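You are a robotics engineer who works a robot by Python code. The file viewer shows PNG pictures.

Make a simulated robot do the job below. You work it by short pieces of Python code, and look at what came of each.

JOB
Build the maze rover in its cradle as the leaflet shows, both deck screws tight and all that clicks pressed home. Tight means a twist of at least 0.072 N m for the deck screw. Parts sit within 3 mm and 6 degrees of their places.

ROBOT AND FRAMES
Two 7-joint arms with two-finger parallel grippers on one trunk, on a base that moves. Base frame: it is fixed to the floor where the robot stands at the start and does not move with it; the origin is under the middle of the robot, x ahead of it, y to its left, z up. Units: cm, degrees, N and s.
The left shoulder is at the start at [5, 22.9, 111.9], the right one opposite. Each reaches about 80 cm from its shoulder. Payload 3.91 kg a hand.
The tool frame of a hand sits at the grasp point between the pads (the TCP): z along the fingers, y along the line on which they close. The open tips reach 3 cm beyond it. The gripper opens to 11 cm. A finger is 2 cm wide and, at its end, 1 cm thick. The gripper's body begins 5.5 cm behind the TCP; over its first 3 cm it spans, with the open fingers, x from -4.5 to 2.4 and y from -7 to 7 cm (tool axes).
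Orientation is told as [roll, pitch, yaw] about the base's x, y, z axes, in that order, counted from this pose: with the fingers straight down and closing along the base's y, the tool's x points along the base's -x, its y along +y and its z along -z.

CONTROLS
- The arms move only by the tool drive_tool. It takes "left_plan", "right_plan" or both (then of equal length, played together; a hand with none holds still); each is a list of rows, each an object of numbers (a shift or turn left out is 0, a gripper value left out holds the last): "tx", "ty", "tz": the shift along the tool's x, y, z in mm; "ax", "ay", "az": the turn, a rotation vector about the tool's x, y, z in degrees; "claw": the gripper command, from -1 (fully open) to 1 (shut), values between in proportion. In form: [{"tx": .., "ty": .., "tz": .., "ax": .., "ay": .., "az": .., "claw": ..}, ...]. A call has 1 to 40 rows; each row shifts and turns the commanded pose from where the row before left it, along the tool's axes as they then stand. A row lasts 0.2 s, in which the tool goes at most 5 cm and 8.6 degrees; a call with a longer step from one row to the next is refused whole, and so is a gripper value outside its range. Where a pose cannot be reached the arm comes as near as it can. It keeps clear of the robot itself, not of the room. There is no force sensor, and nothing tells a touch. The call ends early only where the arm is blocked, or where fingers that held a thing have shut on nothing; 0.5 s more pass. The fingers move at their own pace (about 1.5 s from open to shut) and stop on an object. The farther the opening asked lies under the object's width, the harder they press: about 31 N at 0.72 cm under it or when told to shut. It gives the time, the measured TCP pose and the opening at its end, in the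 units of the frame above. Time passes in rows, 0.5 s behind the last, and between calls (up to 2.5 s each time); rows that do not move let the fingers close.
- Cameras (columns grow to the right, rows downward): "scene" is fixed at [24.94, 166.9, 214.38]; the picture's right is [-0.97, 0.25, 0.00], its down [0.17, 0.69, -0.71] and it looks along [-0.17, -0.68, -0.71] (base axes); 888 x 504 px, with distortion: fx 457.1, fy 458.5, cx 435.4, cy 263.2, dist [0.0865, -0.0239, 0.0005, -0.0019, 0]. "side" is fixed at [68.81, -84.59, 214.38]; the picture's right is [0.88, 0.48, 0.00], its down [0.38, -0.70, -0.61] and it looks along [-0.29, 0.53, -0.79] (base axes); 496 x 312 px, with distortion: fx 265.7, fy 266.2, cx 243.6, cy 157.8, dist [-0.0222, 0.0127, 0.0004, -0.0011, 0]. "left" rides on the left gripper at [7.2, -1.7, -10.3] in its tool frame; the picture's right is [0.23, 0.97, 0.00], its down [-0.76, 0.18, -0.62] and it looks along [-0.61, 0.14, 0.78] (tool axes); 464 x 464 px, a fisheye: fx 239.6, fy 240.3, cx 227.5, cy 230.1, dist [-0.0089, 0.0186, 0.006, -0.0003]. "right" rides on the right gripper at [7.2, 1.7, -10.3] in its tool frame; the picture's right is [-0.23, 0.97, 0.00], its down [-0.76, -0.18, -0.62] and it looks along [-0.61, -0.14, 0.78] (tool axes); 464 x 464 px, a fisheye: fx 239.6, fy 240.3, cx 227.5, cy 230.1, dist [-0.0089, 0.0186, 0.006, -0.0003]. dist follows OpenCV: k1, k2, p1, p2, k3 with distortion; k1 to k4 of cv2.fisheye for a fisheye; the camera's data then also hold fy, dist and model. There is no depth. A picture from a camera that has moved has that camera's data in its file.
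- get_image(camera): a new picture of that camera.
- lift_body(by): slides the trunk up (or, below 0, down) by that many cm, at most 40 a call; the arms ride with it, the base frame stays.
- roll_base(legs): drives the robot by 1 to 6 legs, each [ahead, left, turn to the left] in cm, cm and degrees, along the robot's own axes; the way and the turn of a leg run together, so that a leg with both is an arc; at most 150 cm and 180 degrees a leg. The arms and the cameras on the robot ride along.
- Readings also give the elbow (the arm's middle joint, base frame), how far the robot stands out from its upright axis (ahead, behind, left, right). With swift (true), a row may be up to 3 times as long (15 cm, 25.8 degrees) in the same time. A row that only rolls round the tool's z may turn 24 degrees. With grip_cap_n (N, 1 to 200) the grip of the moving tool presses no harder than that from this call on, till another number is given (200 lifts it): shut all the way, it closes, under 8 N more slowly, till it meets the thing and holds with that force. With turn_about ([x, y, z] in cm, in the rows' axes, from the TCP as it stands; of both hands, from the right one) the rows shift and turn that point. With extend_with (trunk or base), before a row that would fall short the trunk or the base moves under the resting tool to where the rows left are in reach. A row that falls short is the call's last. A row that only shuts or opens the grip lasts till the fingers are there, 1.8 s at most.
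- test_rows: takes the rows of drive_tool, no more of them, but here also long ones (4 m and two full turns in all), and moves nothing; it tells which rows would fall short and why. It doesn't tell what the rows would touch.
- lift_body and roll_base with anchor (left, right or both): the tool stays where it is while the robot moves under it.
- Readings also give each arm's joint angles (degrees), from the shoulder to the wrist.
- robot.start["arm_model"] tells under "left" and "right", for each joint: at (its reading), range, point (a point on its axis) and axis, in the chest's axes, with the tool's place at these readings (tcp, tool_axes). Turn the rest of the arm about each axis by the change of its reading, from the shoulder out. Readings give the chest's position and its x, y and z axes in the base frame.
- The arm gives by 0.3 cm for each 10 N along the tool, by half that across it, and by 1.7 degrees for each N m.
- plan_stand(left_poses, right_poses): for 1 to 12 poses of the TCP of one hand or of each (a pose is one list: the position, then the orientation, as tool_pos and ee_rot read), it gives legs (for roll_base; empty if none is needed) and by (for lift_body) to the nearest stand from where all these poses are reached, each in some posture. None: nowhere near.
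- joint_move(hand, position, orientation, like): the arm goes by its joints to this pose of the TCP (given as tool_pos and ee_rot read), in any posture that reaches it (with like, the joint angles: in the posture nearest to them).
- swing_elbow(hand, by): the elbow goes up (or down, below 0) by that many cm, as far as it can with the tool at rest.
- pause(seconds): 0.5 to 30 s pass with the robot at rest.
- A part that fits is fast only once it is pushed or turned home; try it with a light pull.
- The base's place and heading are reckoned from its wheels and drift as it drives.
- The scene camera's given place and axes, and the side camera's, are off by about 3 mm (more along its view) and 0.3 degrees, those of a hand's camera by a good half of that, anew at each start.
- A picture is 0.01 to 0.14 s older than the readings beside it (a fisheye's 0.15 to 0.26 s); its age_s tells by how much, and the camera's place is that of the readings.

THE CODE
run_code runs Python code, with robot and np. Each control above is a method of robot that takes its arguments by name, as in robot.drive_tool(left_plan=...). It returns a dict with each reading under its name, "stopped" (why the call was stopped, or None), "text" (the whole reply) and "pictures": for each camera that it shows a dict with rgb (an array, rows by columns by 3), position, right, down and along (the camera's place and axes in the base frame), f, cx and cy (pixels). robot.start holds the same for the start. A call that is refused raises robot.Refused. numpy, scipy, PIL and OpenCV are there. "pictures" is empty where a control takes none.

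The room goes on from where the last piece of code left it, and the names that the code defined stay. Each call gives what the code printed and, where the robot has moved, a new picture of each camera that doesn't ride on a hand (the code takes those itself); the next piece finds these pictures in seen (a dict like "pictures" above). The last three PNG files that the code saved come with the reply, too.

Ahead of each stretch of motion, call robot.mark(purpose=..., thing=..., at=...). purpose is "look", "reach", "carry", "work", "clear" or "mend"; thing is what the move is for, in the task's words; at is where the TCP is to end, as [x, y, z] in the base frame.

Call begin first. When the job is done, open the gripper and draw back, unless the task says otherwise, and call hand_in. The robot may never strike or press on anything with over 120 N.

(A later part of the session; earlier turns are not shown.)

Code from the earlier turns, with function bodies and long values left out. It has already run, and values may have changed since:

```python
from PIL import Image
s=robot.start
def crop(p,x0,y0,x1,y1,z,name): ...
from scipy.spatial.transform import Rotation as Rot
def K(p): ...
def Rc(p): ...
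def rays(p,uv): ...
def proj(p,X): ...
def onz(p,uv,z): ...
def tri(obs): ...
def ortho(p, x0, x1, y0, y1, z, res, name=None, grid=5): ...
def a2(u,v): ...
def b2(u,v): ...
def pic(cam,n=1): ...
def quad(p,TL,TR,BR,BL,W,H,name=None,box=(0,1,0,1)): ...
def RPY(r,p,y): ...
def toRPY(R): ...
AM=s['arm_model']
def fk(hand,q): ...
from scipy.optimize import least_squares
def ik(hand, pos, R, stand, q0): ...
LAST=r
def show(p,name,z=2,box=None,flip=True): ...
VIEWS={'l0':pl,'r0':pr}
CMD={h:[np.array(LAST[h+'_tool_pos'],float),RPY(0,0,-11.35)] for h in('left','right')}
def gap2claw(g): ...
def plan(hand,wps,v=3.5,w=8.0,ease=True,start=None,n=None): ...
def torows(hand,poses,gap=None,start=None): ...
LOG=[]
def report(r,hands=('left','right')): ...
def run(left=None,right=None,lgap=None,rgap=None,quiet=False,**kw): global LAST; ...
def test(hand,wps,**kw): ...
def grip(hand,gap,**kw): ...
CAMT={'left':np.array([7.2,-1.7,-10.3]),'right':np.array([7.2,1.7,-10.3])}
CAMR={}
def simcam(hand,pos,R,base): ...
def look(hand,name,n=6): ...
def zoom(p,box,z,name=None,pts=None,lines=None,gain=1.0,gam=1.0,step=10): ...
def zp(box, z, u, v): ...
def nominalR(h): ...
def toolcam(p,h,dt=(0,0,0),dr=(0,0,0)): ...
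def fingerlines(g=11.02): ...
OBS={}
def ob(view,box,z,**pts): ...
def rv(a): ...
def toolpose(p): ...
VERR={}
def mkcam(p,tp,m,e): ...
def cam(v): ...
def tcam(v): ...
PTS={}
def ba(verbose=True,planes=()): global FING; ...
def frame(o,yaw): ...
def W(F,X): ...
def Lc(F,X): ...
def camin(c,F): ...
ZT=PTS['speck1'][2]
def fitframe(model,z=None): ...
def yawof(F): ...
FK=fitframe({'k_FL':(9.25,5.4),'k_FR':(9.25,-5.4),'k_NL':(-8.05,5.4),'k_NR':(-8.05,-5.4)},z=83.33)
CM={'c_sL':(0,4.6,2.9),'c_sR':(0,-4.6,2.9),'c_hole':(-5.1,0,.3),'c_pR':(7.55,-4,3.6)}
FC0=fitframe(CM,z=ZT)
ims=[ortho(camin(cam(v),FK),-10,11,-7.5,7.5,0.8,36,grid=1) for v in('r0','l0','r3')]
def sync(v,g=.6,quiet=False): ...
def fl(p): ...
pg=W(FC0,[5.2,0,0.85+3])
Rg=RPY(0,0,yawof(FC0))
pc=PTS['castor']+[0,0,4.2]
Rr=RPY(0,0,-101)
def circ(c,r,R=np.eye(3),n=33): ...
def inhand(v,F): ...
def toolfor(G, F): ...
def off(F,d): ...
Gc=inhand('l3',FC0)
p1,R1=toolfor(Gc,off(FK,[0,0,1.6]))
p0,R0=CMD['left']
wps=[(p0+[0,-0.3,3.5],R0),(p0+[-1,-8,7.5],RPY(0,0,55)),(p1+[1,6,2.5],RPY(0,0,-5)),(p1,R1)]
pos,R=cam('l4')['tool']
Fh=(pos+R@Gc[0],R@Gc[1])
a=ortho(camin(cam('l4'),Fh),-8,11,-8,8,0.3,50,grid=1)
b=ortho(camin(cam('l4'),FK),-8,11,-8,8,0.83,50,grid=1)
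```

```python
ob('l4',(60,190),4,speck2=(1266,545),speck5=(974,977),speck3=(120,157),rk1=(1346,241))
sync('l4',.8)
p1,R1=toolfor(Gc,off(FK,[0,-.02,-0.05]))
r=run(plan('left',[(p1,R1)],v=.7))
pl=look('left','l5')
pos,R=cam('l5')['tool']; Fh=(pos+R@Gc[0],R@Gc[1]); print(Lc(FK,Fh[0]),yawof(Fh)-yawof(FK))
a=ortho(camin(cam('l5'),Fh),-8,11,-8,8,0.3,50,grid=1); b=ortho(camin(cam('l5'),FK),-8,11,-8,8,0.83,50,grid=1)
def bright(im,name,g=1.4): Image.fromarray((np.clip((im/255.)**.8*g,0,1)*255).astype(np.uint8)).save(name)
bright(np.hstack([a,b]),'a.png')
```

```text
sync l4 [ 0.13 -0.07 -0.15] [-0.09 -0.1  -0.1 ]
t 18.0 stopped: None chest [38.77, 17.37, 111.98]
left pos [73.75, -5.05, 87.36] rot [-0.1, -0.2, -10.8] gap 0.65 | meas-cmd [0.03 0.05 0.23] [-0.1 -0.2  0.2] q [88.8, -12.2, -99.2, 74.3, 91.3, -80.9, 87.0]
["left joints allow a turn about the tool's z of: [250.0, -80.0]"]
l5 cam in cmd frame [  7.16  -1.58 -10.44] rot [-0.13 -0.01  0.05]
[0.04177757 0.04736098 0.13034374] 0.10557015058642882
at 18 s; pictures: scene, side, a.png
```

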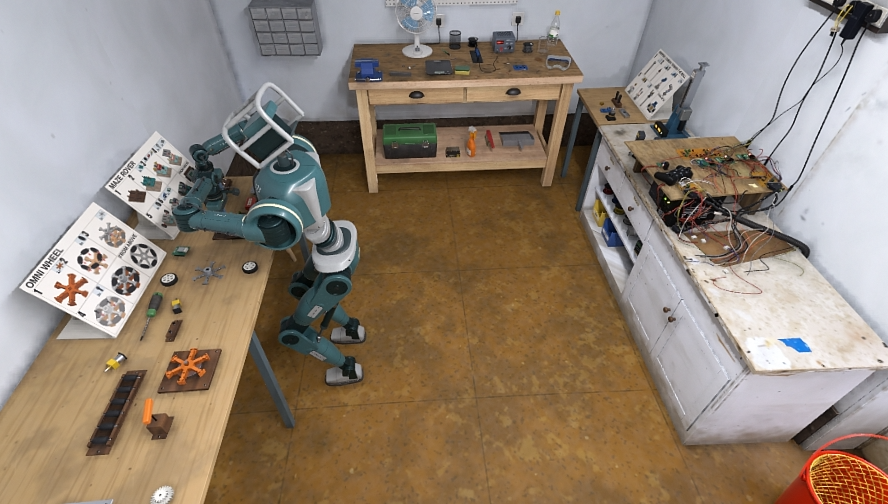

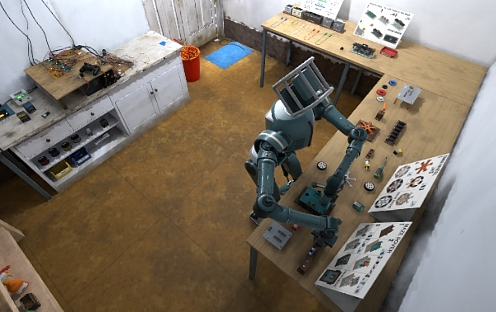

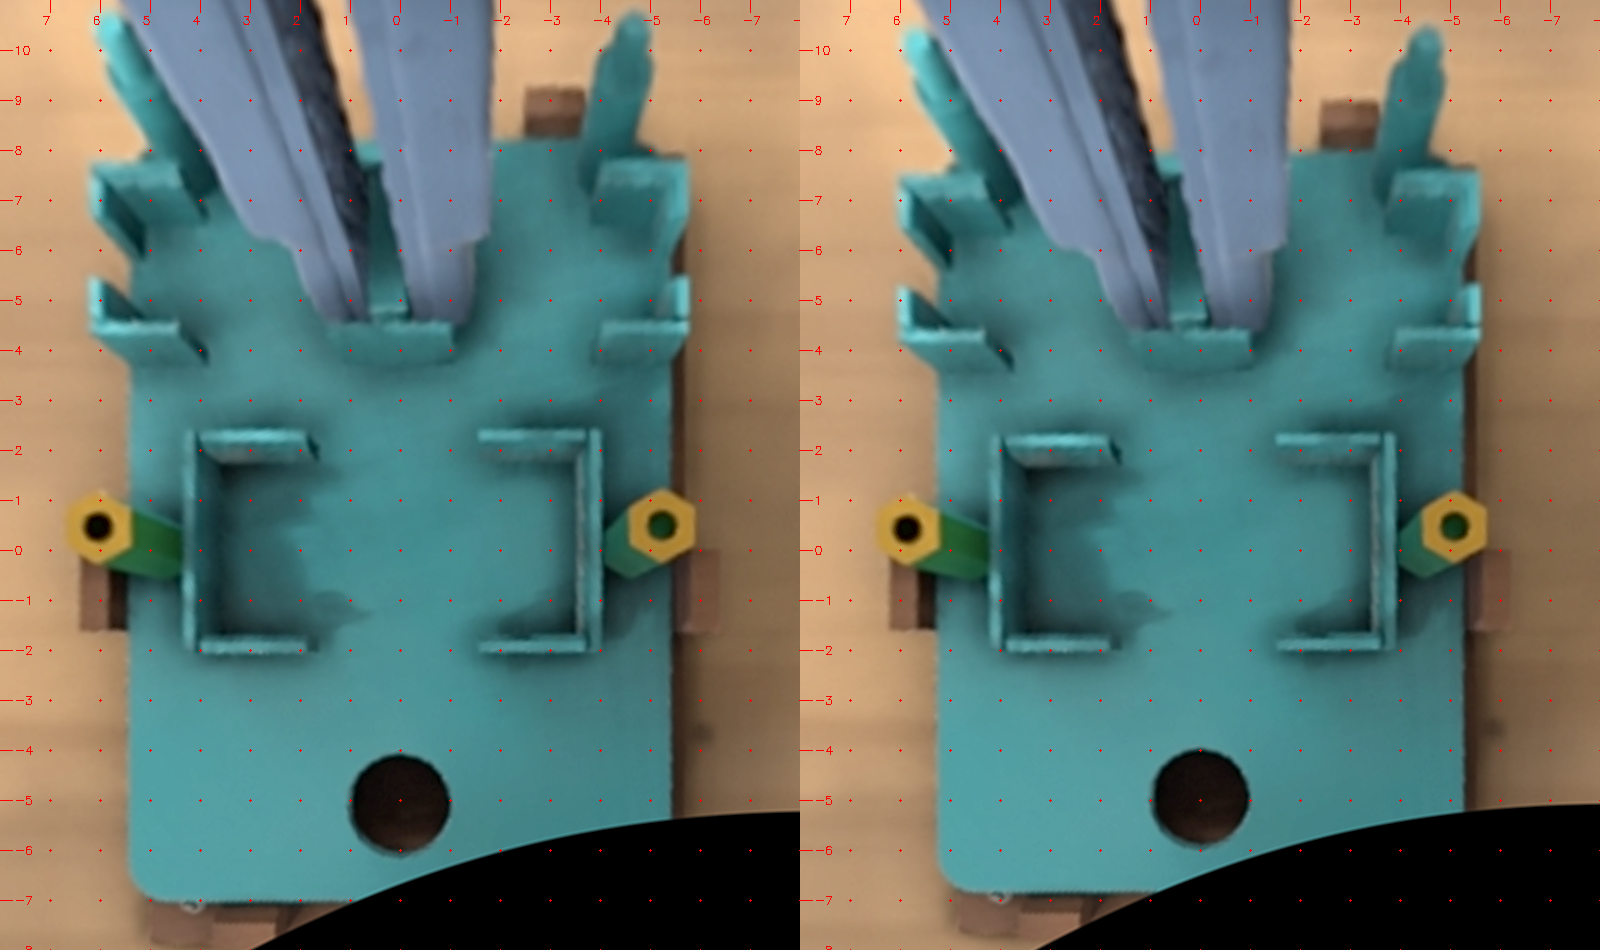

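```python
robot.mark(purpose='clear',thing='the chassis',at=fl(CMD['left'][0]))
r=grip('left',2.8); pl=look('left','l6')
ob('r4',(170,180),7,castor=(466,700),rk1=(554,1166),speck6=(586,444),sen_L=(393,320),rkA=(358,1100),rkB=(722,1012),rkC=(735,1188))
ob('r3',(180,180),7,rkA=(254,1152),rkB=(506,1102),rkC=(523,1219))
ob('r0',(275,230),9,rkA=(110,230),rkB=(157,345),rkC=(92,397))
def blob(v,uv,r=4,dark=True,it=4):
    g=VIEWS[v]['rgb'].astype(float).mean(2); uv=np.array(uv,float)
    yy,xx=np.mgrid[:464,:464]
    for _ in range(it):
        d=np.hypot(xx-uv[0],yy-uv[1]); bg=np.median(g[(d>r-.7)&(d<r+.7)]); w=(bg-g if dark else g-bg); 
        w=np.clip(w-.25*w[d<r].max(),0,.45*w[d<r].max())*np.clip(r+.5-d,0,1)
        uv=np.array([(w*xx).sum(),(w*yy).sum()])/w.sum()
    return uv
def auto(v,n,X=None,r=4,dark=True):
    uv0=proj(cam(v),PTS[n] if X is None else X); uv=blob(v,uv0,r,dark); OBS.setdefault(n,{})[v]=uv; print(v,n,(uv-uv0).round(1)); return uv
for v in ('l4','l6'):
    for n in ('speck2','speck5','speck3'): auto(v,n,r=5)
for v in ('l1','l2','l3'):
    for n in ('c_sL','c_sR'): auto(v,n,r=4 if v=='l1' else 6.5)
for n in ('c_sL','c_sR'):
    print([blob(v,OBS[n]['l3'],6.5).round(2) for v in('l3','l4','l5','l6')]); OBS[n].pop('l3')
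ba(planes=['speck'],verbose=('rk','castor','speck','sen'))
zoom(cam('r4'),(195,240,285,330),10,'b.png',lines={0:[circ(PTS['castor'],1.5)],1:[circ(PTS['castor']-[0,0,.9],1.5)]},gam=.7,gain=1.4);
print([ (v,VERR[v].round(2)) for v in VERR])
```

```text
t 18.8 stopped: None chest [38.78, 17.39, 111.98]
left pos [73.77, -4.99, 87.37] rot [-0.1, -0.1, -10.8] gap 2.84 | meas-cmd [0.05 0.11 0.24] [-0.1 -0.1  0.2] q [88.7, -12.2, -99.3, 74.2, 91.2, -80.9, 87.0]
["left joints allow a turn about the tool's z of: [250.0, -80.0]"]
l6 cam in cmd frame [  7.22  -1.62 -10.41] rot [-0.05 -0.05  0.16]
l4 speck2 [-0.7 -0.2]
l4 speck5 [0.  0.2]
l4 speck3 [-2.1  0.3]
l6 speck2 [-0.1  0. ]
l6 speck5 [5.1 1.1]
l6 speck3 [-1.1  0.1]
l1 c_sL [-0.1 -0.1]
l1 c_sR [ 0.  -0.1]
l2 c_sL [0.1 0. ]
l2 c_sR [0.  0.2]
l3 c_sL [ 0.2 -0. ]
l3 c_sR [ 0.9 -0. ]
[array([337.14, 147.28]), array([337.1 , 147.09]), array([337.03, 147.03]), array([336.76, 146.54])]
[array([156.29, 101.12]), array([155.92, 101.28]), array([155.92, 101.31]), array([155.  , 100.78])]
cost 63.7 dof 134 
mountL [-0.01 -0.03  0.08 -0.17  0.18 -0.19] [0.04 0.04 0.06 0.09 0.12 0.08] 
mountR [-0.01 -0.09 -0.07 -0.06 -0.11 -0.18] [0.04 0.04 0.06 0.11 0.11 0.1 ] fing [0.93 5.54 3.01]
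l0 [-0.   -0.    0.01 -0.05 -0.   -0.08]
l1 [ 0.01 -0.01 -0.   -0.02  0.    0.  ]
l2 [ 0.01 -0.   -0.01  0.02 -0.01  0.01]
l4 [ 0.    0.08 -0.02  0.05 -0.    0.04]
l6 [-0.03 -0.09  0.02  0.04  0.04  0.07]
r0 [-0.01  0.02 -0.01  0.09 -0.06 -0.19]
r2 [ 0.   -0.02  0.01 -0.03 -0.    0.02]
r3 [ 0.06 -0.01  0.02  0.03  0.01  0.25]
r4 [-0.04  0.03 -0.01  0.    0.02 -0.04]
speck1 [81.44 52.56 79.82] {'l1': 0.1, 'l0': 0.3}
rk2 [88.36 43.07 80.28] {'l0': 0.6, 'l1': 0.2}
speck2 [ 71.53 -17.66  79.82] {'r0': 0.3, 'l0': 0.2, 'r3': 0.3, 'l4': 0.3, 'l6': 1.1}
rk1 [ 79.45 -22.34  80.35] {'l0': 0.5, 'r3': 0.4, 'r0': 0.5, 'l4': 0.2, 'r4': 0.2}
castor [ 78.63 -26.38  82.87] {'l0': 0.6, 'r3': 0.1, 'r0': 0.3, 'r4': 0.3}
speck3 [81.37 12.42 79.82] {'l0': 0.2, 'r0': 0.3, 'l4': 0.3, 'l6': 0.2}
speck4 [87.04 17.96 79.82] {'l0': 0.0, 'r0': 0.0}
speck5 [ 63.27 -10.27  79.82] {'r3': 0.4, 'r0': 0.8, 'l4': 0.3, 'l6': 2.1}
speck6 [ 75.03 -30.55  79.82] {'r3': 0.5, 'l0': 0.4, 'r4': 0.2}
sen_R [ 76.89 -34.22  84.55] {'r3': 0.4, 'r2': 0.2}
sen_L [ 77.82 -29.98  84.25] {'r3': 0.2, 'r2': 0.1, 'r4': 0.2}
rkA [ 81.05 -23.46  81.68] {'r4': 0.2, 'r3': 0.4, 'r0': 0.2}
rkB [ 77.61 -22.75  81.95] {'r4': 0.1, 'r3': 0.1, 'r0': 0.6}
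rkC [ 77.87 -21.36  80.05] {'r4': 0.1, 'r3': 0.2, 'r0': 0.2}
[('l0', array([-0.  , -0.  ,  0.01, -0.05, -0.  , -0.08])), ('l1', array([ 0.01, -0.01, -0.  , -0.02,  0.  ,  0.  ])), ('r0', array([-0.01,  0.02, -0.01,  0.09, -0.06, -0.19])), ('l2', array([ 0.01, -0.  , -0.01,  0.02, -0.01,  0.01])), ('r2', array([ 0.  , -0.02,  0.01, -0.03, -0.  ,  0.02])), ('r3', array([ 0.06, -0.01,  0.02,  0.03,  0.01,  0.25])), ('l4', array([ 0.  ,  0.08, -0.02,  0.05, -0.  ,  0.04])), ('l6', array([-0.03, -0.09,  0.02,  0.04,  0.04,  0.07])), ('r4', array([-0.04,  0.03, -0.01,  0.  ,  0.02, -0.04]))]
at 19 s; pictures: scene, side, b.png
```

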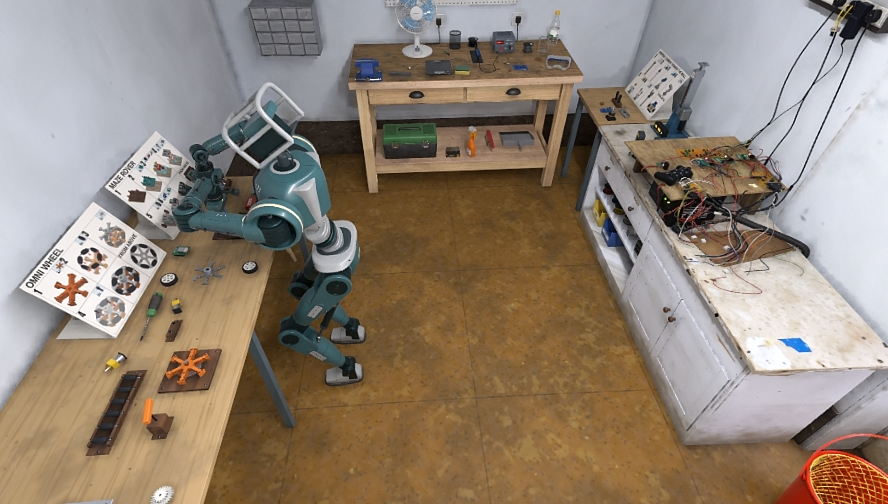

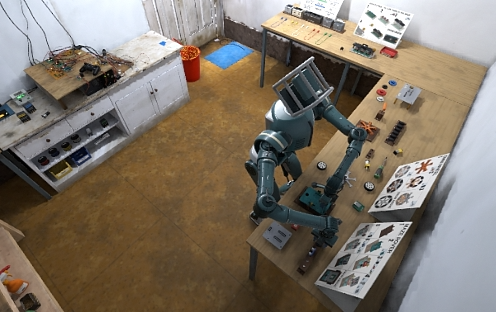

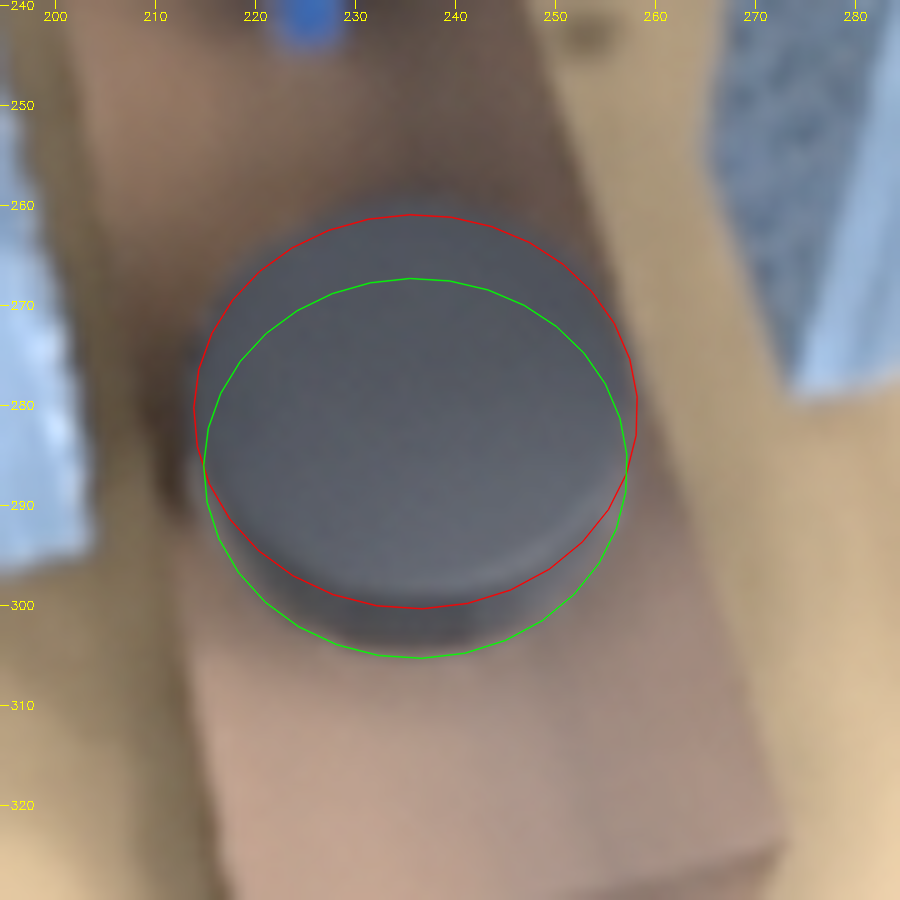

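```python
OBS['speck5'].pop('l6')
ba(planes=['speck'],verbose=('castor',)); ZT=PTS['speck1'][2]
ax=np.array([np.cos(np.radians(-82.8)),np.sin(np.radians(-82.8)),0])
gb=np.mean([PTS['mA%d'%i] for i in(1,2,3,4)],0)
pa=gb-2.0*ax; pa[2]=ZT+2.3+1.5+3; Ra=RPY(0,0,-82.8)
p0,R0=CMD['left']
wps=[(p0+[0,0,4],R0),(p0+[3,8,7.5],RPY(0,0,-22)),(pa+[-1,-4,3],RPY(0,0,-78)),(pa,Ra)]
test('left',wps)
sync('r4',.7)
pc=PTS['castor']+[-.01,-.06,3-.75]
robot.mark(purpose='reach',thing='the castor and the first motor',at=fl(pc))
r=run(plan('left',wps),plan('right',[(pc,RPY(0,0,-101))],v=.8),lgap={4:3.8},rgap={7:0})
pl=look('left','l7'); pr=look('right','r5')
FM0=frame([gb[0],gb[1],ZT],-82.8)
ims=[ortho(camin(cam(v),FM0),-5.5,4.5,-3,3,2.3,80,grid=1) for v in('l7','l1','l2')]
bright(np.hstack(ims),'a.png',1.1)
zoom(cam('r5'),(170,180,320,360),6,'b.png',lines={0:[circ(PTS['castor'],1.55)],1:[circ(PTS['castor']-[0,0,1],1.55)]},gam=.7,gain=1.4);
print([camin(cam(v),FM0)['position'].round(2) for v in('l7','l1','l2')])
```

```text
cost 45.4 dof 132 
mountL [-0.02 -0.01  0.09 -0.14  0.17 -0.16] [0.04 0.03 0.06 0.09 0.12 0.08] 
mountR [-0.01 -0.09 -0.06 -0.06 -0.12 -0.2 ] [0.04 0.04 0.06 0.11 0.11 0.1 ] fing [0.93 5.54 3.  ]
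l0 [-0.01 -0.    0.02 -0.04  0.01 -0.06]
l1 [ 0.   -0.01 -0.   -0.03  0.01  0.01]
l2 [ 0.01 -0.01 -0.02  0.01 -0.01  0.01]
l4 [-0.01  0.03 -0.    0.09  0.02  0.1 ]
l6 [-0.   -0.   -0.01  0.    0.   -0.02]
r0 [-0.02  0.01 -0.01  0.09 -0.04 -0.2 ]
r2 [ 0.   -0.02  0.01 -0.03 -0.    0.02]
r3 [ 0.06 -0.01  0.02  0.02  0.01  0.29]
r4 [-0.04  0.03 -0.01  0.    0.02 -0.03]
castor [ 78.63 -26.38  82.88] {'l0': 0.6, 'r3': 0.1, 'r0': 0.3, 'r4': 0.3}
every row is in reach
sync r4 [ 0.13  0.06 -0.05] [ 0.35 -0.07 -0.02]
t 22.8 stopped: None chest [38.82, 17.39, 111.76]
left pos [89.04, 37.32, 86.82] rot [-0.2, -0.2, -82.3] gap 3.74 | meas-cmd [-0.2   0.09  0.19] [-0.2  0.2  0.5] q [88.8, 59.2, -99.5, 102.5, 87.3, -79.8, -27.4]
right pos [78.57, -26.55, 85.01] rot [0.1, -0.1, -101.0] gap 3.57 | meas-cmd [-0.05 -0.11 -0.12] [-0.1 -0.1  0. ] q [92.5, 60.2, -107.3, 92.6, -89.5, 74.9, -58.2]
["left joints allow a turn about the tool's z of: [140.0, -200.0]", "right joints allow a turn about the tool's z of: [230.0, -110.0]"]
l7 cam in cmd frame [  7.48  -1.85 -10.39] rot [-0.24  0.18  0.3 ]
r5 cam in cmd frame [  7.15   1.81 -10.26] rot [-0.09 -0.    0.13]
[array([-9.39, -1.89, 17.15]), array([ -6.92, -10.48,  26.27]), array([ -7.32, -11.14,  16.79])]
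at 23 s; pictures: scene, side, a.png, b.png
```

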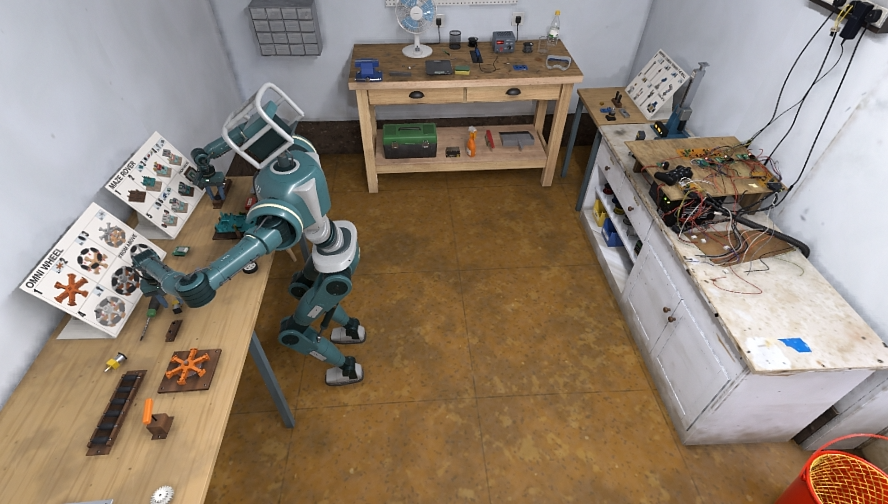

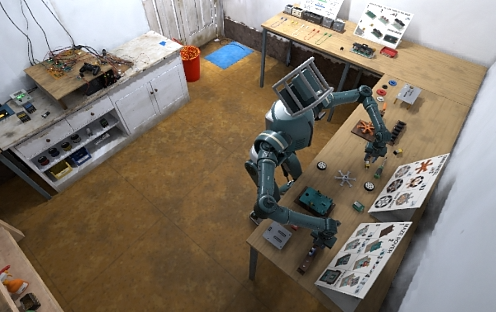

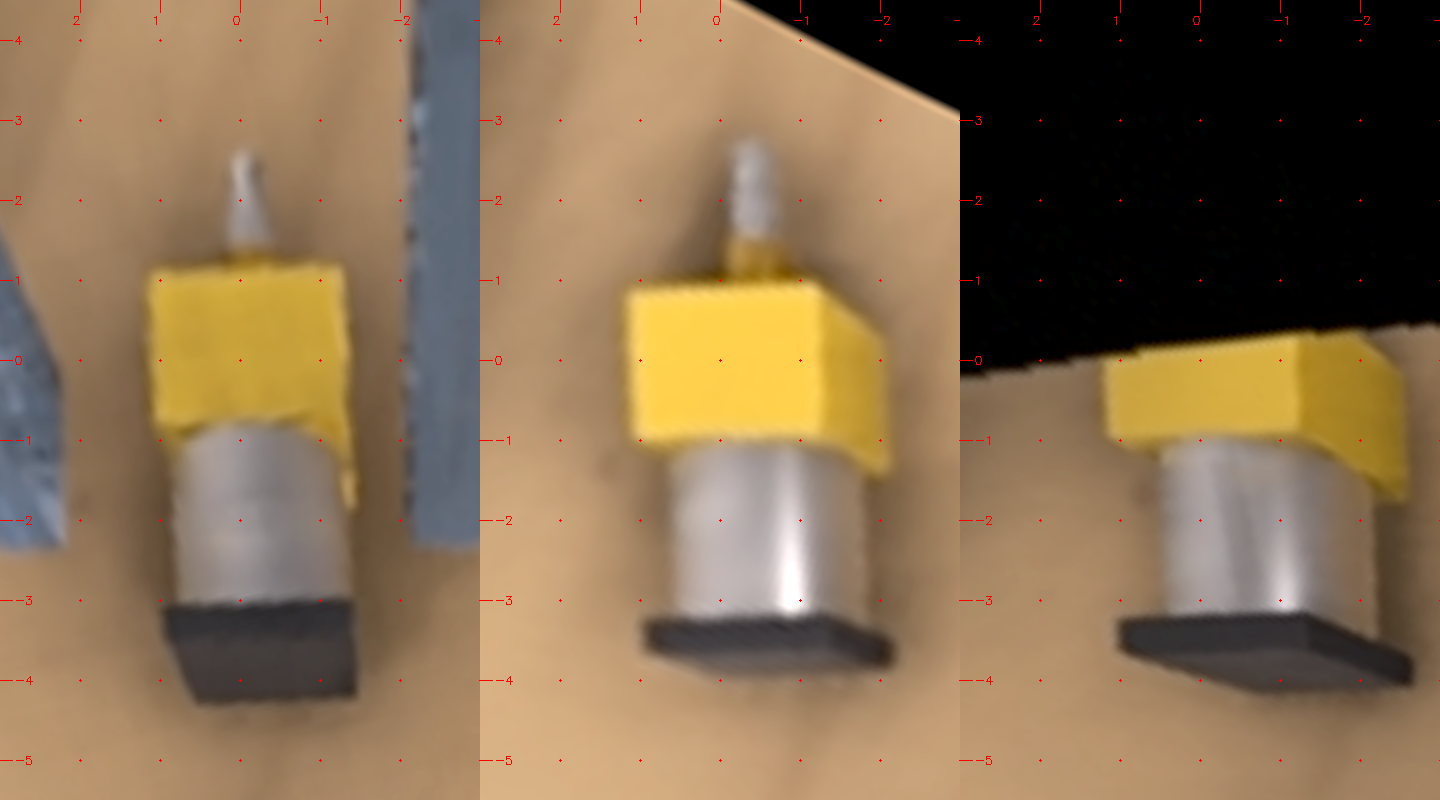

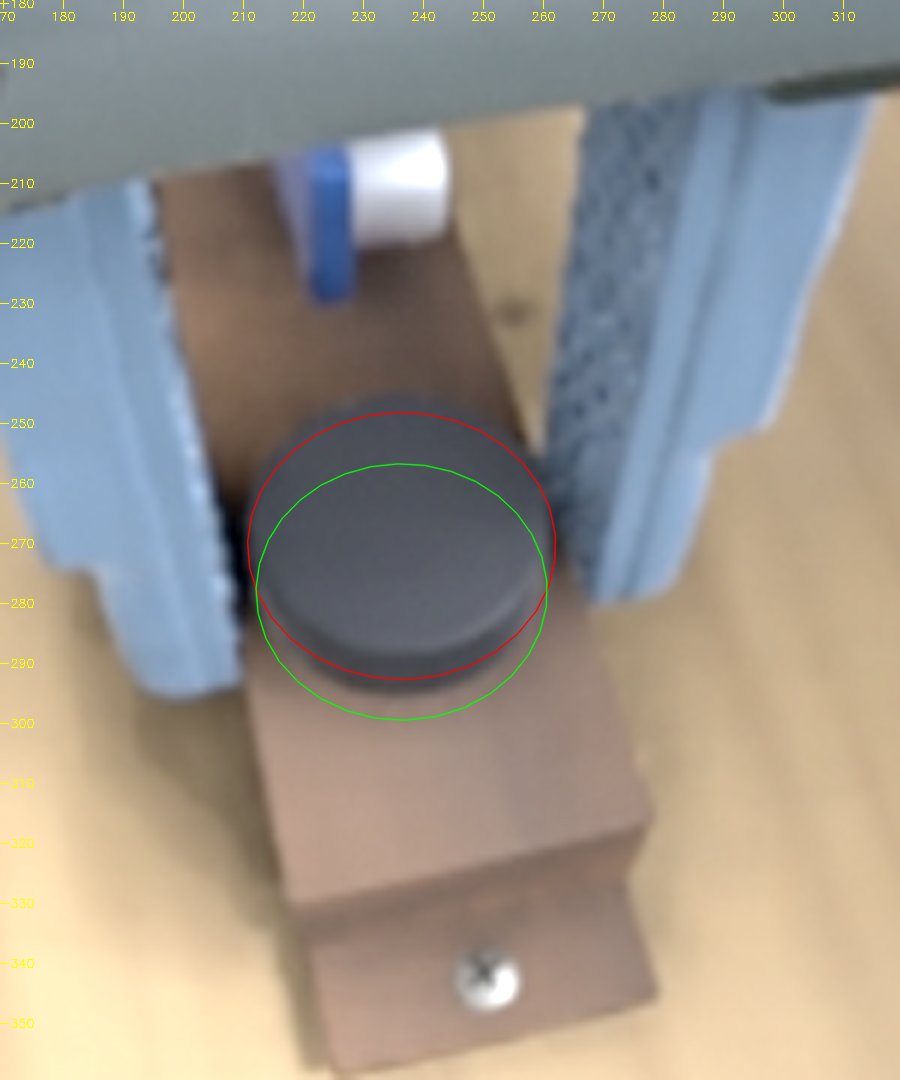

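```python
OBS.pop('castor')
def oo(v,F,x1,y1,z,res,xoff=0,**pts):
    for n,(c,r_) in pts.items(): OBS.setdefault(n,{})[v]=proj(cam(v),W(F,[x1-(r_+.5)/res,y1-(c-xoff+.5)/res,z]))
for n in('mA1','mA2','mA3','mA4'): OBS[n].pop('l1')
oo('l7',FM0,4.5,3,2.3,80,0,mA3=(147,273),mA4=(343,264),mAe1=(163,607),mAe2=(352,600))
oo('l1',FM0,4.5,3,2.3,80,480,mA3=(626,291),mA4=(819,283),mA2=(632,441),mA1=(824,433),mAe1=(643,622),mAe2=(828,614))
oo('l2',FM0,4.5,3,2.3,80,960,mA2=(1107,438),mA1=(1302,432),mAe1=(1118,620),mAe2=(1308,612))
ob('r5',(170,180),6,rk1=(489,978),speck6=(514,313),rkA=(289,905),rkB=(653,823),rkC=(659,995))
ba(planes=['speck'],verbose=('mA','rk'))
robot.mark(purpose='mend',thing='the castor',at=fl(pc+[0,0,.42]))
pc2=pc+[0,0.03,.42]; Rr=RPY(0,0,-101)
r=run(None,[(pc,Rr),(pc2,Rr),(pc2,Rr),(pc2,Rr)],rgap={0:4.2,3:0})
pr=look('right','r6')
zoom(tcam('r6'),(170,180,320,360),6,'b.png',lines={0:[circ([0,0,2.25],1.55)],1:[circ([0,0,3.25],1.55)]},gam=.7,gain=1.4);
def fkw(r,h,chest=None):
    p,R,_=fk(h,r[h+'_joint angles']); Rb=Rot.from_euler('z',-11.35,degrees=True).as_matrix()
    return Rb@p+[38.8,17.4,111.9],Rb@R
for c,r_ in LOG:
    out=[str(r_['t']),str(r_['chest position']),str(r_['trunk travel left (down, up)'])]
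    for h in('left','right'):
        p,R=fkw(r_,h); out.append(str((np.array(r_[h+'_tool_pos'])-p).round(2))+str(Rot.from_matrix(RPY(*r_[h+'_ee_rot'])@R.T).as_rotvec(degrees=True).round(1)))
    print(*out)
```

```text
cost 52.9 dof 151 
mountL [ 0.01 -0.01  0.06 -0.12  0.19 -0.12] [0.04 0.03 0.06 0.09 0.12 0.08] 
mountR [ 0.02 -0.09 -0.07 -0.05 -0.16 -0.19] [0.04 0.04 0.06 0.11 0.11 0.1 ] fing [0.93 5.55 3.02]
l0 [ 0.01 -0.    0.   -0.03 -0.02 -0.03]
l1 [-0.   -0.03  0.02 -0.06 -0.   -0.02]
l2 [ 0.01 -0.03 -0.01  0.01  0.   -0.01]
l4 [-0.    0.03 -0.    0.09  0.01  0.11]
l6 [ 0.01 -0.   -0.01 -0.   -0.   -0.02]
l7 [-0.    0.04 -0.03  0.01  0.    0.  ]
r0 [-0.03  0.01 -0.    0.09 -0.03 -0.2 ]
r2 [ 0.01 -0.03  0.02 -0.04 -0.    0.03]
r3 [ 0.04 -0.04  0.02  0.01  0.02  0.24]
r4 [-0.07 -0.01  0.02  0.01  0.01 -0.04]
r5 [ 0.02  0.08 -0.02 -0.02  0.01  0.  ]
rk2 [88.31 43.   80.42] {'l0': 0.7, 'l1': 0.3}
rk1 [ 79.42 -22.36  80.4 ] {'l0': 0.5, 'r3': 0.3, 'r0': 0.4, 'l4': 0.3, 'r4': 0.3, 'r5': 0.2}
mA1 [88.09 35.92 82.13] {'l0': 0.3, 'l1': 0.1, 'l2': 0.1}
mA2 [90.4  36.34 82.26] {'l0': 0.1, 'l1': 0.1, 'l2': 0.0}
mA3 [90.71 34.5  82.28] {'l0': 0.3, 'l7': 0.0, 'l1': 0.2}
mA4 [88.33 34.07 82.26] {'l0': 0.3, 'l7': 0.1, 'l1': 0.2}
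rkA [ 81.03 -23.51  81.75] {'r4': 0.7, 'r3': 0.1, 'r0': 0.3, 'r5': 0.6}
rkB [ 77.58 -22.75  82.08] {'r4': 0.3, 'r3': 0.3, 'r0': 0.6, 'r5': 0.4}
rkC [ 77.84 -21.41  80.12] {'r4': 0.2, 'r3': 0.1, 'r0': 0.3, 'r5': 0.2}
mAe1 [90.01 38.55 82.23] {'l7': 0.1, 'l1': 0.2, 'l2': 0.0}
mAe2 [87.7  38.16 82.21] {'l7': 0.1, 'l1': 0.2, 'l2': 0.1}
t 24.6 stopped: None chest [38.81, 17.41, 111.76]
right pos [78.61, -26.48, 85.56] rot [0.2, -0.1, -101.0] gap 2.84 | meas-cmd [-0.01 -0.07  0.01] [-0.1 -0.2  0. ] q [93.0, 60.4, -107.0, 93.1, -89.4, 75.5, -57.9]
["right joints allow a turn about the tool's z of: [230.0, -110.0]"]
r6 cam in cmd frame [  7.31   1.73 -10.37] rot [ 0.02 -0.    0.02]
5.9 [38.91, 17.52, 111.83] [-33.9, 16.4] [ 0.1   0.03 -0.06][-0.1 -0.  -0. ] [ 0.01 -0.06 -0.05][-0. -0. -0.]
7.3 [38.85, 17.39, 111.94] [-33.9, 16.4] [0.11 0.02 0.12][-0.1 -0.   0. ] [ 0.02 -0.12  0.19][ 0.1  0.  -0.1]
10.5 [38.78, 17.39, 111.99] [-33.9, 16.4] [ 0.01 -0.07 -0.03][ 0.1  0.1 -0.1] [-0.04 -0.03  0.08][-0.   0.1 -0. ]
11.9 [38.77, 17.38, 112.0] [-33.9, 16.4] [-0.07 -0.08  0.02][-0.  0. -0.] [ 0.11 -0.04  0.01][ 0.1 -0.   0. ]
12.7 [38.77, 17.39, 112.0] [-33.9, 16.4] [-0.02 -0.09  0.07][-0.  -0.1 -0. ] [ 0.11 -0.09  0.05][ 0.  -0.1  0. ]
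17.0 [38.78, 17.38, 111.98] [-33.9, 16.4] [-0.03  0.06 -0.08][-0.1  0.  -0.1] [ 0.08 -0.06 -0.08][0.1 0.  0. ]
18.0 [38.77, 17.37, 111.98] [-33.9, 16.4] [ 0.   -0.03  0.02][ 0.  -0.2  0. ] [ 0.11 -0.1   0.01][ 0.  -0.1  0. ]
18.8 [38.78, 17.39, 111.98] [-33.9, 16.4] [-0.04 -0.01  0.14][-0.  -0.1 -0. ] [ 0.12 -0.07  0.02][ 0.  -0.1  0. ]
22.8 [38.82, 17.39, 111.76] [-33.9, 16.4] [ 0.05 -0.14  0.01][-0.1  0.   0. ] [-0.03 -0.08 -0.21][-0.  -0.1 -0. ]
24.6 [38.81, 17.41, 111.76] [-33.9, 16.4] [ 0.02 -0.08 -0.04][-0.1  0.   0. ] [ 0.01 -0.13 -0.19][-0.  -0.1  0. ]
at 25 s; pictures: scene, side, b.png
```

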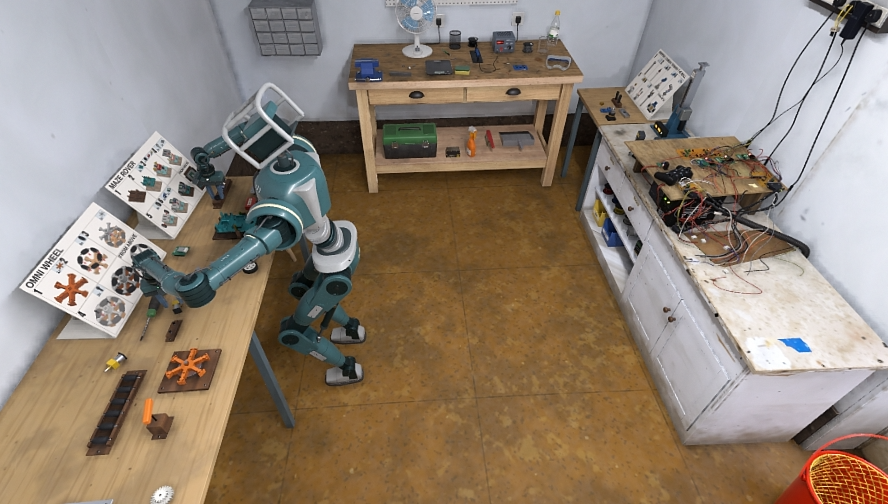

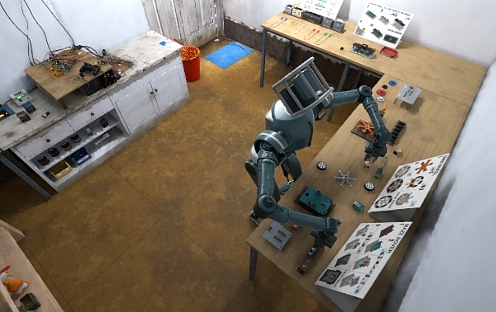

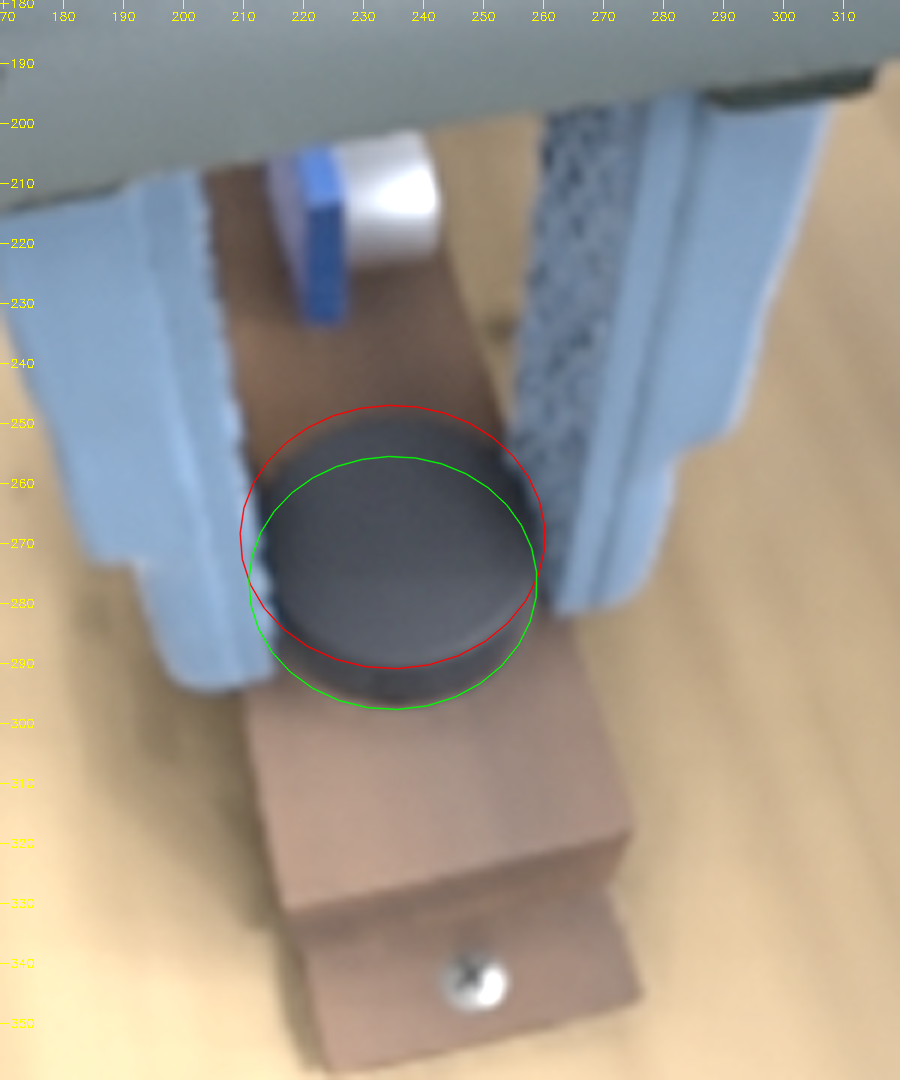

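```python
for v,p in VIEWS.items():
    h=p['hand']
    m=[r_ for c,r_ in LOG if np.allclose(r_[h+'_tool_pos'],p['meas'][0]) and r_[h+'_finger_gap']==p['gap']]
    p['q']=np.array(m[0][h+'_joint angles'] if m else AM[h]['at'],float); p['dz']=0
BASE=np.array([38.82,17.37,111.9]); RB=Rot.from_euler('z',-11.36,degrees=True).as_matrix()
def ests(p):
    h=p['hand']; Rcam=Rc(p)@CAMR[h].T; pf,Rf,_=fk(h,p['q']); pf=RB@pf+BASE+[0,0,p['dz']]; Rf=RB@Rf
    u,_,vt=np.linalg.svd(Rf); Rf=u@vt
    return [(pf,Rf),p['meas'],(p['position']-Rf@CAMT[h],Rcam)]
FKB={}
for h in('left','right'):
    D=[]
    for v,p in VIEWS.items():
        if p['hand']==h:
            e=ests(p); D.append(np.r_[e[1][0]-e[0][0],e[2][0]-e[0][0],Rot.from_matrix(e[1][1]@e[0][1].T).as_rotvec(degrees=True),Rot.from_matrix(e[2][1]@e[0][1].T).as_rotvec(degrees=True)]); print(v,D[-1].round(2))
    D=np.array(D); print(D.mean(0).round(2),D.std(0).round(2)); FKB[h]=(D[:,:3].mean(0)+D[:,3:6].mean(0))/2
WT=[1,0,0]
def toolpose(p):
    e=ests(p); w=np.array(WT,float)/sum(WT)
    return w[0]*(e[0][0]+FKB[p['hand']])+w[1]*e[1][0]+w[2]*e[2][0], Rot.from_matrix([x[1] for x in e]).mean(weights=w).as_matrix()
for WT in([1,0,0],[0,1,1],[0,0,1],[.6,.2,.2]):
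    print(WT); ba(planes=['speck'],verbose=('zzz',))
```

```text
l0 [-0.02 -0.08  0.09  0.01  0.14  0.05 -0.07  0.01 -0.02 -0.03  0.01 -0.08]
l1 [ 0.07  0.07 -0.06  0.03  0.   -0.19 -0.11 -0.   -0.02  0.06 -0.01 -0.09]
l2 [-0.02 -0.04 -0.03  0.06 -0.02  0.03  0.1   0.11 -0.05  0.01 -0.07 -0.16]
l3 [-0.05 -0.05  0.07  0.01 -0.05 -0.01 -0.02 -0.09 -0.03 -0.02 -0.14 -0.14]
l4 [-0.05  0.1  -0.08 -0.02  0.13 -0.06 -0.06  0.03 -0.13 -0.06 -0.03 -0.06]
l5 [-0.02  0.    0.02  0.01  0.05 -0.07  0.03 -0.21  0.05  0.01 -0.04 -0.06]
l6 [-0.06  0.02  0.14 -0.1   0.01  0.01 -0.05 -0.05 -0.03  0.   -0.03 -0.03]
l7 [ 0.03 -0.1   0.01  0.08  0.06 -0.08 -0.06  0.03  0.03 -0.08  0.03 -0.16]
[-0.01 -0.01  0.02  0.01  0.04 -0.04 -0.03 -0.02 -0.02 -0.01 -0.04 -0.1 ] [0.04 0.07 0.07 0.05 0.06 0.07 0.06 0.09 0.05 0.04 0.05 0.05]
r0 [-0.08 -0.01  0.01 -0.03  0.1  -0.   -0.03  0.    0.06  0.    0.03  0.1 ]
r1 [-0.01 -0.02 -0.05  0.09  0.16 -0.14 -0.   -0.05 -0.   -0.07 -0.11  0.04]
r2 [ 0.01 -0.08  0.19  0.14  0.12  0.05  0.09  0.01 -0.13  0.01 -0.01  0.  ]
r3 [-0.05  0.01  0.08  0.01  0.12 -0.08 -0.04  0.06 -0.03  0.03  0.07  0.13]
r4 [ 0.1  -0.05  0.05  0.13  0.17  0.04  0.05 -0.05  0.02 -0.05 -0.08  0.03]
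r5 [-0.04 -0.04 -0.21  0.1  -0.03 -0.12 -0.01 -0.11  0.    0.01 -0.04  0.13]
r6 [-0.   -0.09 -0.19  0.07  0.06 -0.12 -0.03 -0.08  0.04  0.13  0.09  0.06]
[-0.01 -0.04 -0.02  0.07  0.1  -0.05  0.   -0.03 -0.01  0.01 -0.01  0.07] [0.05 0.03 0.13 0.06 0.06 0.08 0.04 0.06 0.06 0.06 0.07 0.05]
[1, 0, 0]
cost 59.0 dof 151 
mountL [ 0.03 -0.    0.06 -0.12  0.15 -0.11] [0.04 0.03 0.06 0.09 0.12 0.08] 
mountR [ 0.01 -0.09 -0.07 -0.03 -0.1  -0.25] [0.04 0.04 0.06 0.11 0.11 0.1 ] fing [0.93 5.56 3.04]
l0 [-0.   -0.01  0.05 -0.06 -0.01 -0.02]
l1 [ 0.02 -0.02 -0.03 -0.03 -0.    0.  ]
l2 [-0.01 -0.05 -0.    0.01  0.01 -0.03]
l4 [-0.01  0.09 -0.06  0.11  0.02  0.08]
l6 [-0.01 -0.01  0.04  0.   -0.   -0.01]
l7 [ 0.02  0.02 -0.01  0.01 -0.    0.  ]
r0 [-0.05  0.01  0.01  0.11 -0.02 -0.16]
r2 [ 0.03 -0.05  0.03 -0.05 -0.01  0.04]
r3 [-0.02 -0.02  0.02  0.01  0.08  0.23]
r4 [-0.    0.02  0.03  0.01 -0.   -0.05]
r5 [ 0.03  0.05 -0.08 -0.01 -0.    0.  ]
[0, 1, 1]
cost 52.6 dof 151 
mountL [ 0.01 -0.01  0.06 -0.12  0.19 -0.12] [0.04 0.03 0.06 0.09 0.12 0.08] 
mountR [ 0.02 -0.09 -0.08 -0.05 -0.16 -0.19] [0.04 0.04 0.06 0.11 0.11 0.1 ] fing [0.93 5.55 3.02]
l0 [ 0.01 -0.01 -0.   -0.03 -0.02 -0.03]
l1 [-0.   -0.03  0.02 -0.06 -0.   -0.02]
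l2 [ 0.01 -0.03 -0.01  0.02  0.   -0.01]
l4 [-0.    0.02 -0.    0.08  0.01  0.11]
l6 [ 0.01 -0.   -0.   -0.   -0.   -0.02]
l7 [-0.01  0.04 -0.03  0.01  0.    0.  ]
r0 [-0.02  0.01 -0.    0.09 -0.03 -0.2 ]
r2 [ 0.01 -0.03  0.02 -0.04 -0.    0.03]
r3 [ 0.03 -0.04  0.02  0.01  0.02  0.24]
r4 [-0.07 -0.01  0.02  0.01  0.01 -0.04]
r5 [ 0.03  0.08 -0.02 -0.02  0.01  0.  ]
[0, 0, 1]
cost 56.2 dof 151 
mountL [-0.01  0.    0.1  -0.1   0.15 -0.15] [0.04 0.03 0.06 0.09 0.12 0.08] 
mountR [ 0.   -0.08 -0.05 -0.04 -0.18 -0.17] [0.04 0.04 0.06 0.11 0.11 0.1 ] fing [0.93 5.54 3.  ]
l0 [ 0.   -0.02 -0.   -0.07  0.01 -0.04]
l1 [ 0.03 -0.01  0.06 -0.07 -0.05 -0.  ]
l2 [-0.01 -0.02 -0.05  0.04  0.02 -0.  ]
l4 [-0.02  0.04 -0.02  0.1   0.02  0.08]
l6 [ 0.03  0.01  0.02  0.03 -0.02 -0.  ]
l7 [-0.02  0.02 -0.02  0.01  0.01  0.  ]
r0 [-0.03  0.01 -0.01  0.09 -0.03 -0.2 ]
r2 [ 0.   -0.02  0.02 -0.04  0.    0.03]
r3 [ 0.04 -0.04  0.04 -0.01  0.03  0.21]
r4 [-0.04 -0.04  0.02  0.    0.   -0.03]
r5 [ 0.01  0.15 -0.04 -0.01  0.01 -0.  ]
[0.6, 0.2, 0.2]
cost 54.2 dof 151 
mountL [ 0.02 -0.    0.06 -0.12  0.17 -0.12] [0.04 0.03 0.06 0.09 0.12 0.08] 
mountR [ 0.02 -0.09 -0.07 -0.04 -0.13 -0.22] [0.04 0.04 0.06 0.11 0.11 0.1 ] fing [0.93 5.56 3.03]
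l0 [ 0.   -0.01  0.03 -0.05 -0.01 -0.03]
l1 [ 0.01 -0.03 -0.01 -0.05 -0.   -0.  ]
l2 [ 0.   -0.04 -0.    0.01  0.01 -0.02]
l4 [-0.01  0.06 -0.03  0.1   0.01  0.09]
l6 [-0.   -0.01  0.02  0.   -0.   -0.01]
l7 [ 0.01  0.03 -0.02  0.01 -0.    0.  ]
r0 [-0.04  0.01  0.    0.1  -0.02 -0.18]
r2 [ 0.02 -0.04  0.02 -0.05 -0.01  0.04]
r3 [-0.   -0.03  0.02  0.01  0.05  0.24]
r4 [-0.03  0.01  0.02  0.01  0.   -0.04]
r5 [ 0.03  0.06 -0.05 -0.01  0.    0.  ]
at 25 s; pictures: none, as the robot has not moved
```

```python
WT=[1,1,1]; ba(planes=['speck'],verbose=False); ZT=PTS['speck1'][2]
def look(hand,name,n=6):
    p=pic(hand,n); p['cmd']=(CMD[hand][0].copy(),CMD[hand][1].copy()); p['hand']=hand; p['meas']=(np.array(LAST[hand+'_tool_pos']),RPY(*LAST[hand+'_ee_rot'])); p['gap']=LAST[hand+'_finger_gap']
    p['q']=np.array(LAST[hand+'_joint angles'],float); p['dz']=16.4-LAST['trunk travel left (down, up)'][1]
    VIEWS[name]=p; pos,R=toolpose(p)
    print(name,'tool',pos.round(2),'est-cmd',np.round(pos-p['cmd'][0],2),np.round(Rot.from_matrix(R@p['cmd'][1].T).as_rotvec(degrees=True),2))
    return p
def report(r,hands=('left','right')):
    print('t',r['t'],'stopped:',r['stopped'],'trunk',r['trunk travel left (down, up)'])
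    for h in hands:
        print(' ',h,'pos',r[h+'_tool_pos'],'rot',r[h+'_ee_rot'],'gap',r[h+'_finger_gap'],'| meas-cmd',np.round(np.array(r[h+'_tool_pos'])-CMD[h][0],2),'q',r[h+'_joint angles'])
    ex=[l for l in r['text'].split('\n') if l.split(':')[0] not in s and 'joints allow' not in l]
    if ex: print(ex)
from scipy.ndimage import map_coordinates
def findedges(c,curves,rad=3.0,minc=4):
    """curves: list of Nx3 world polylines; returns (curve idx, point idx, uv, normal, strength)"""
    img=c['rgb'].astype(float); out=[]; ts=np.arange(-rad-1,rad+1.01,.25)
    for ci,X in enumerate(curves):
        uv=proj(c,X); tg=np.gradient(uv,axis=0); n=np.c_[-tg[:,1],tg[:,0]]; n/=np.linalg.norm(n,axis=1)[:,None]
        for j in range(len(uv)):
            if not(4<uv[j,0]<459 and 4<uv[j,1]<459) or np.hypot(uv[j,0]-227.5,uv[j,1]-230.1)>272: continue
            q=uv[j]+ts[:,None]*n[j]
            v=np.stack([map_coordinates(img[...,k],[q[:,1],q[:,0]],order=1) for k in range(3)],1)
            g=np.linalg.norm(v[8:]-v[:-8],axis=1); k=np.argmax(g*np.exp(-(ts[4:-4]/rad)**2*.3))
            if k==0 or k==len(g)-1 or g[k]<minc: continue
            lo,hi=max(k-4,0),min(k+5,len(g)); w=np.clip(g[lo:hi]-.6*g[k],0,None); t=(w*ts[4:-4][lo:hi]).sum()/w.sum()
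            out.append((ci,j,uv[j]+t*n[j],n[j],g[k]))
    return out
def dF(F,x): return (F[0]+F[1]@x[:3],F[1]@rv(x[3:6]))
def fitedges(cs,F,curves,sig=(.3,.3,.1,.01,.01,2),rads=(3,1.5,1.2),verbose=True,minc=4):
    if isinstance(cs,dict): cs=[cs]
    x=np.zeros(6); sig=np.array(sig,float)
    for rad in rads:
        D=[]
        for c in cs:
            E=findedges(c,[W(dF(F,x),cv) for cv in curves],rad,minc)
            if E: D.append((c,np.array([curves[e[0]][e[1]] for e in E]),np.array([e[2] for e in E]),np.array([e[3] for e in E])))
        def f(x): return np.concatenate([((proj(c,W(dF(F,x),M))-U)*N).sum(1) for c,M,U,N in D])
        def g(x):
            e=f(x); return np.r_[np.sign(e)*np.sqrt(np.log1p((e/.5)**2))*.5,x/sig]
        o=least_squares(g,x,x_scale=sig); x=o.x
    e=f(x)
    if verbose: print('fit',x.round(2),'n',len(e),'med',np.median(abs(e)).round(2),'inl',(abs(e)<.6).mean().round(2))
    return dF(F,x)
def seg(a,b,n=None):
    a=np.array(a,float);b=np.array(b,float); return np.linspace(a,b,n or max(3,int(np.linalg.norm(b-a)/.25)))
def hexa(c,r=.67):
    t=np.radians(np.arange(7)*60); P_=np.array(c)+np.c_[r*np.cos(t),r*np.sin(t),0*t]; return [seg(P_[i]*.8+P_[i+1]*.2,P_[i]*.2+P_[i+1]*.8,3) for i in range(6)]
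CH_st=[circ([0,4.6,2.9],.245,n=13),circ([0,-4.6,2.9],.245,n=13)]+hexa([0,4.6,2.9])+hexa([0,-4.6,2.9])
CH_hole=[circ([-5.1,0,.3],1.02)]
CH_edge=[seg([-7,-4.3,.3],[-7,4.3,.3]),seg([-6,5.4,.3],[-2,5.4,.3]),seg([-6,-5.4,.3],[-2,-5.4,.3]),seg([1.2,5.4,.3],[3.2,5.4,.3]),seg([1.2,-5.4,.3],[3.2,-5.4,.3])]
F_=fitedges(cam('l2'),FC0,CH_st+CH_hole+CH_edge)
F_=fitedges(cam('l3'),FC0,CH_st+CH_hole+CH_edge)
FC=fitedges(cam('l6'),off(FK,[0,0,.1]),CH_st+CH_hole+CH_edge); print(FC[0],yawof(FC),ZT)
Rr=RPY(0,0,yawof(FC)-90); ph=W(FC,[-5.1,0,.3+3.3+2.9])
p0=CMD['right'][0]
wps=[(p0+[0,0,3.2],Rr),(p0+[-3,4,6.5],Rr),(ph+[0,-4,2],Rr),(ph,Rr)]
test('right',wps)
robot.mark(purpose='carry',thing='the castor',at=fl(ph-[0,0,2.9]))
r=run(None,plan('right',wps)); pr=look('right','r7')
F_=fitedges(cam('r7'),FC,CH_st+CH_edge)
pos,R=cam('r7')['tool']; print(Lc(F_,pos+R@[0,0,3]))
zoom(cam('r7'),(60,180,400,440),4,'a.png',lines={0:[W(F_,c) for c in CH_st+CH_hole+CH_edge],1:[circ(pos+R@[0,0,2.3],1.5),circ(pos+R@[0,0,3.3],1.5)]},gam=.8,gain=1.2);
```

```text
cost 52.6 dof 151 
mountL [ 0.01 -0.01  0.06 -0.12  0.18 -0.12] [0.04 0.03 0.06 0.09 0.12 0.08] 
mountR [ 0.02 -0.09 -0.07 -0.04 -0.14 -0.21] [0.04 0.04 0.06 0.11 0.11 0.1 ] fing [0.93 5.56 3.02]
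fit [-0.06 -0.    0.07  0.    0.    0.08] n 157 med 0.17 inl 0.85
fit [-0.02  0.04  0.02  0.    0.    0.03] n 142 med 0.19 inl 0.81
fit [-0.03  0.02  0.07  0.    0.    0.25] n 146 med 0.24 inl 0.82
[68.6693945  -4.05698078 83.49876317] -10.967817560772042 79.83716439096563
every row is in reach
t 27.4 stopped: None trunk [-33.9, 16.4]
  right pos [63.56, -3.08, 89.89] rot [0.1, -0.1, -101.0] gap 2.84 | meas-cmd [-0.1   0.01 -0.11] q [97.1, 47.9, -104.9, 139.7, -94.3, 80.3, 1.2]
r7 tool [63.65 -2.94 89.87] est-cmd [-0.01  0.15 -0.13] [-0.13 -0.03 -0.03]
fit [-0.04 -0.06  0.07 -0.   -0.    0.18] n 74 med 0.23 inl 0.84
[-5.09119237  0.21853096  3.30407799]
at 27 s; pictures: scene, side, a.png
```

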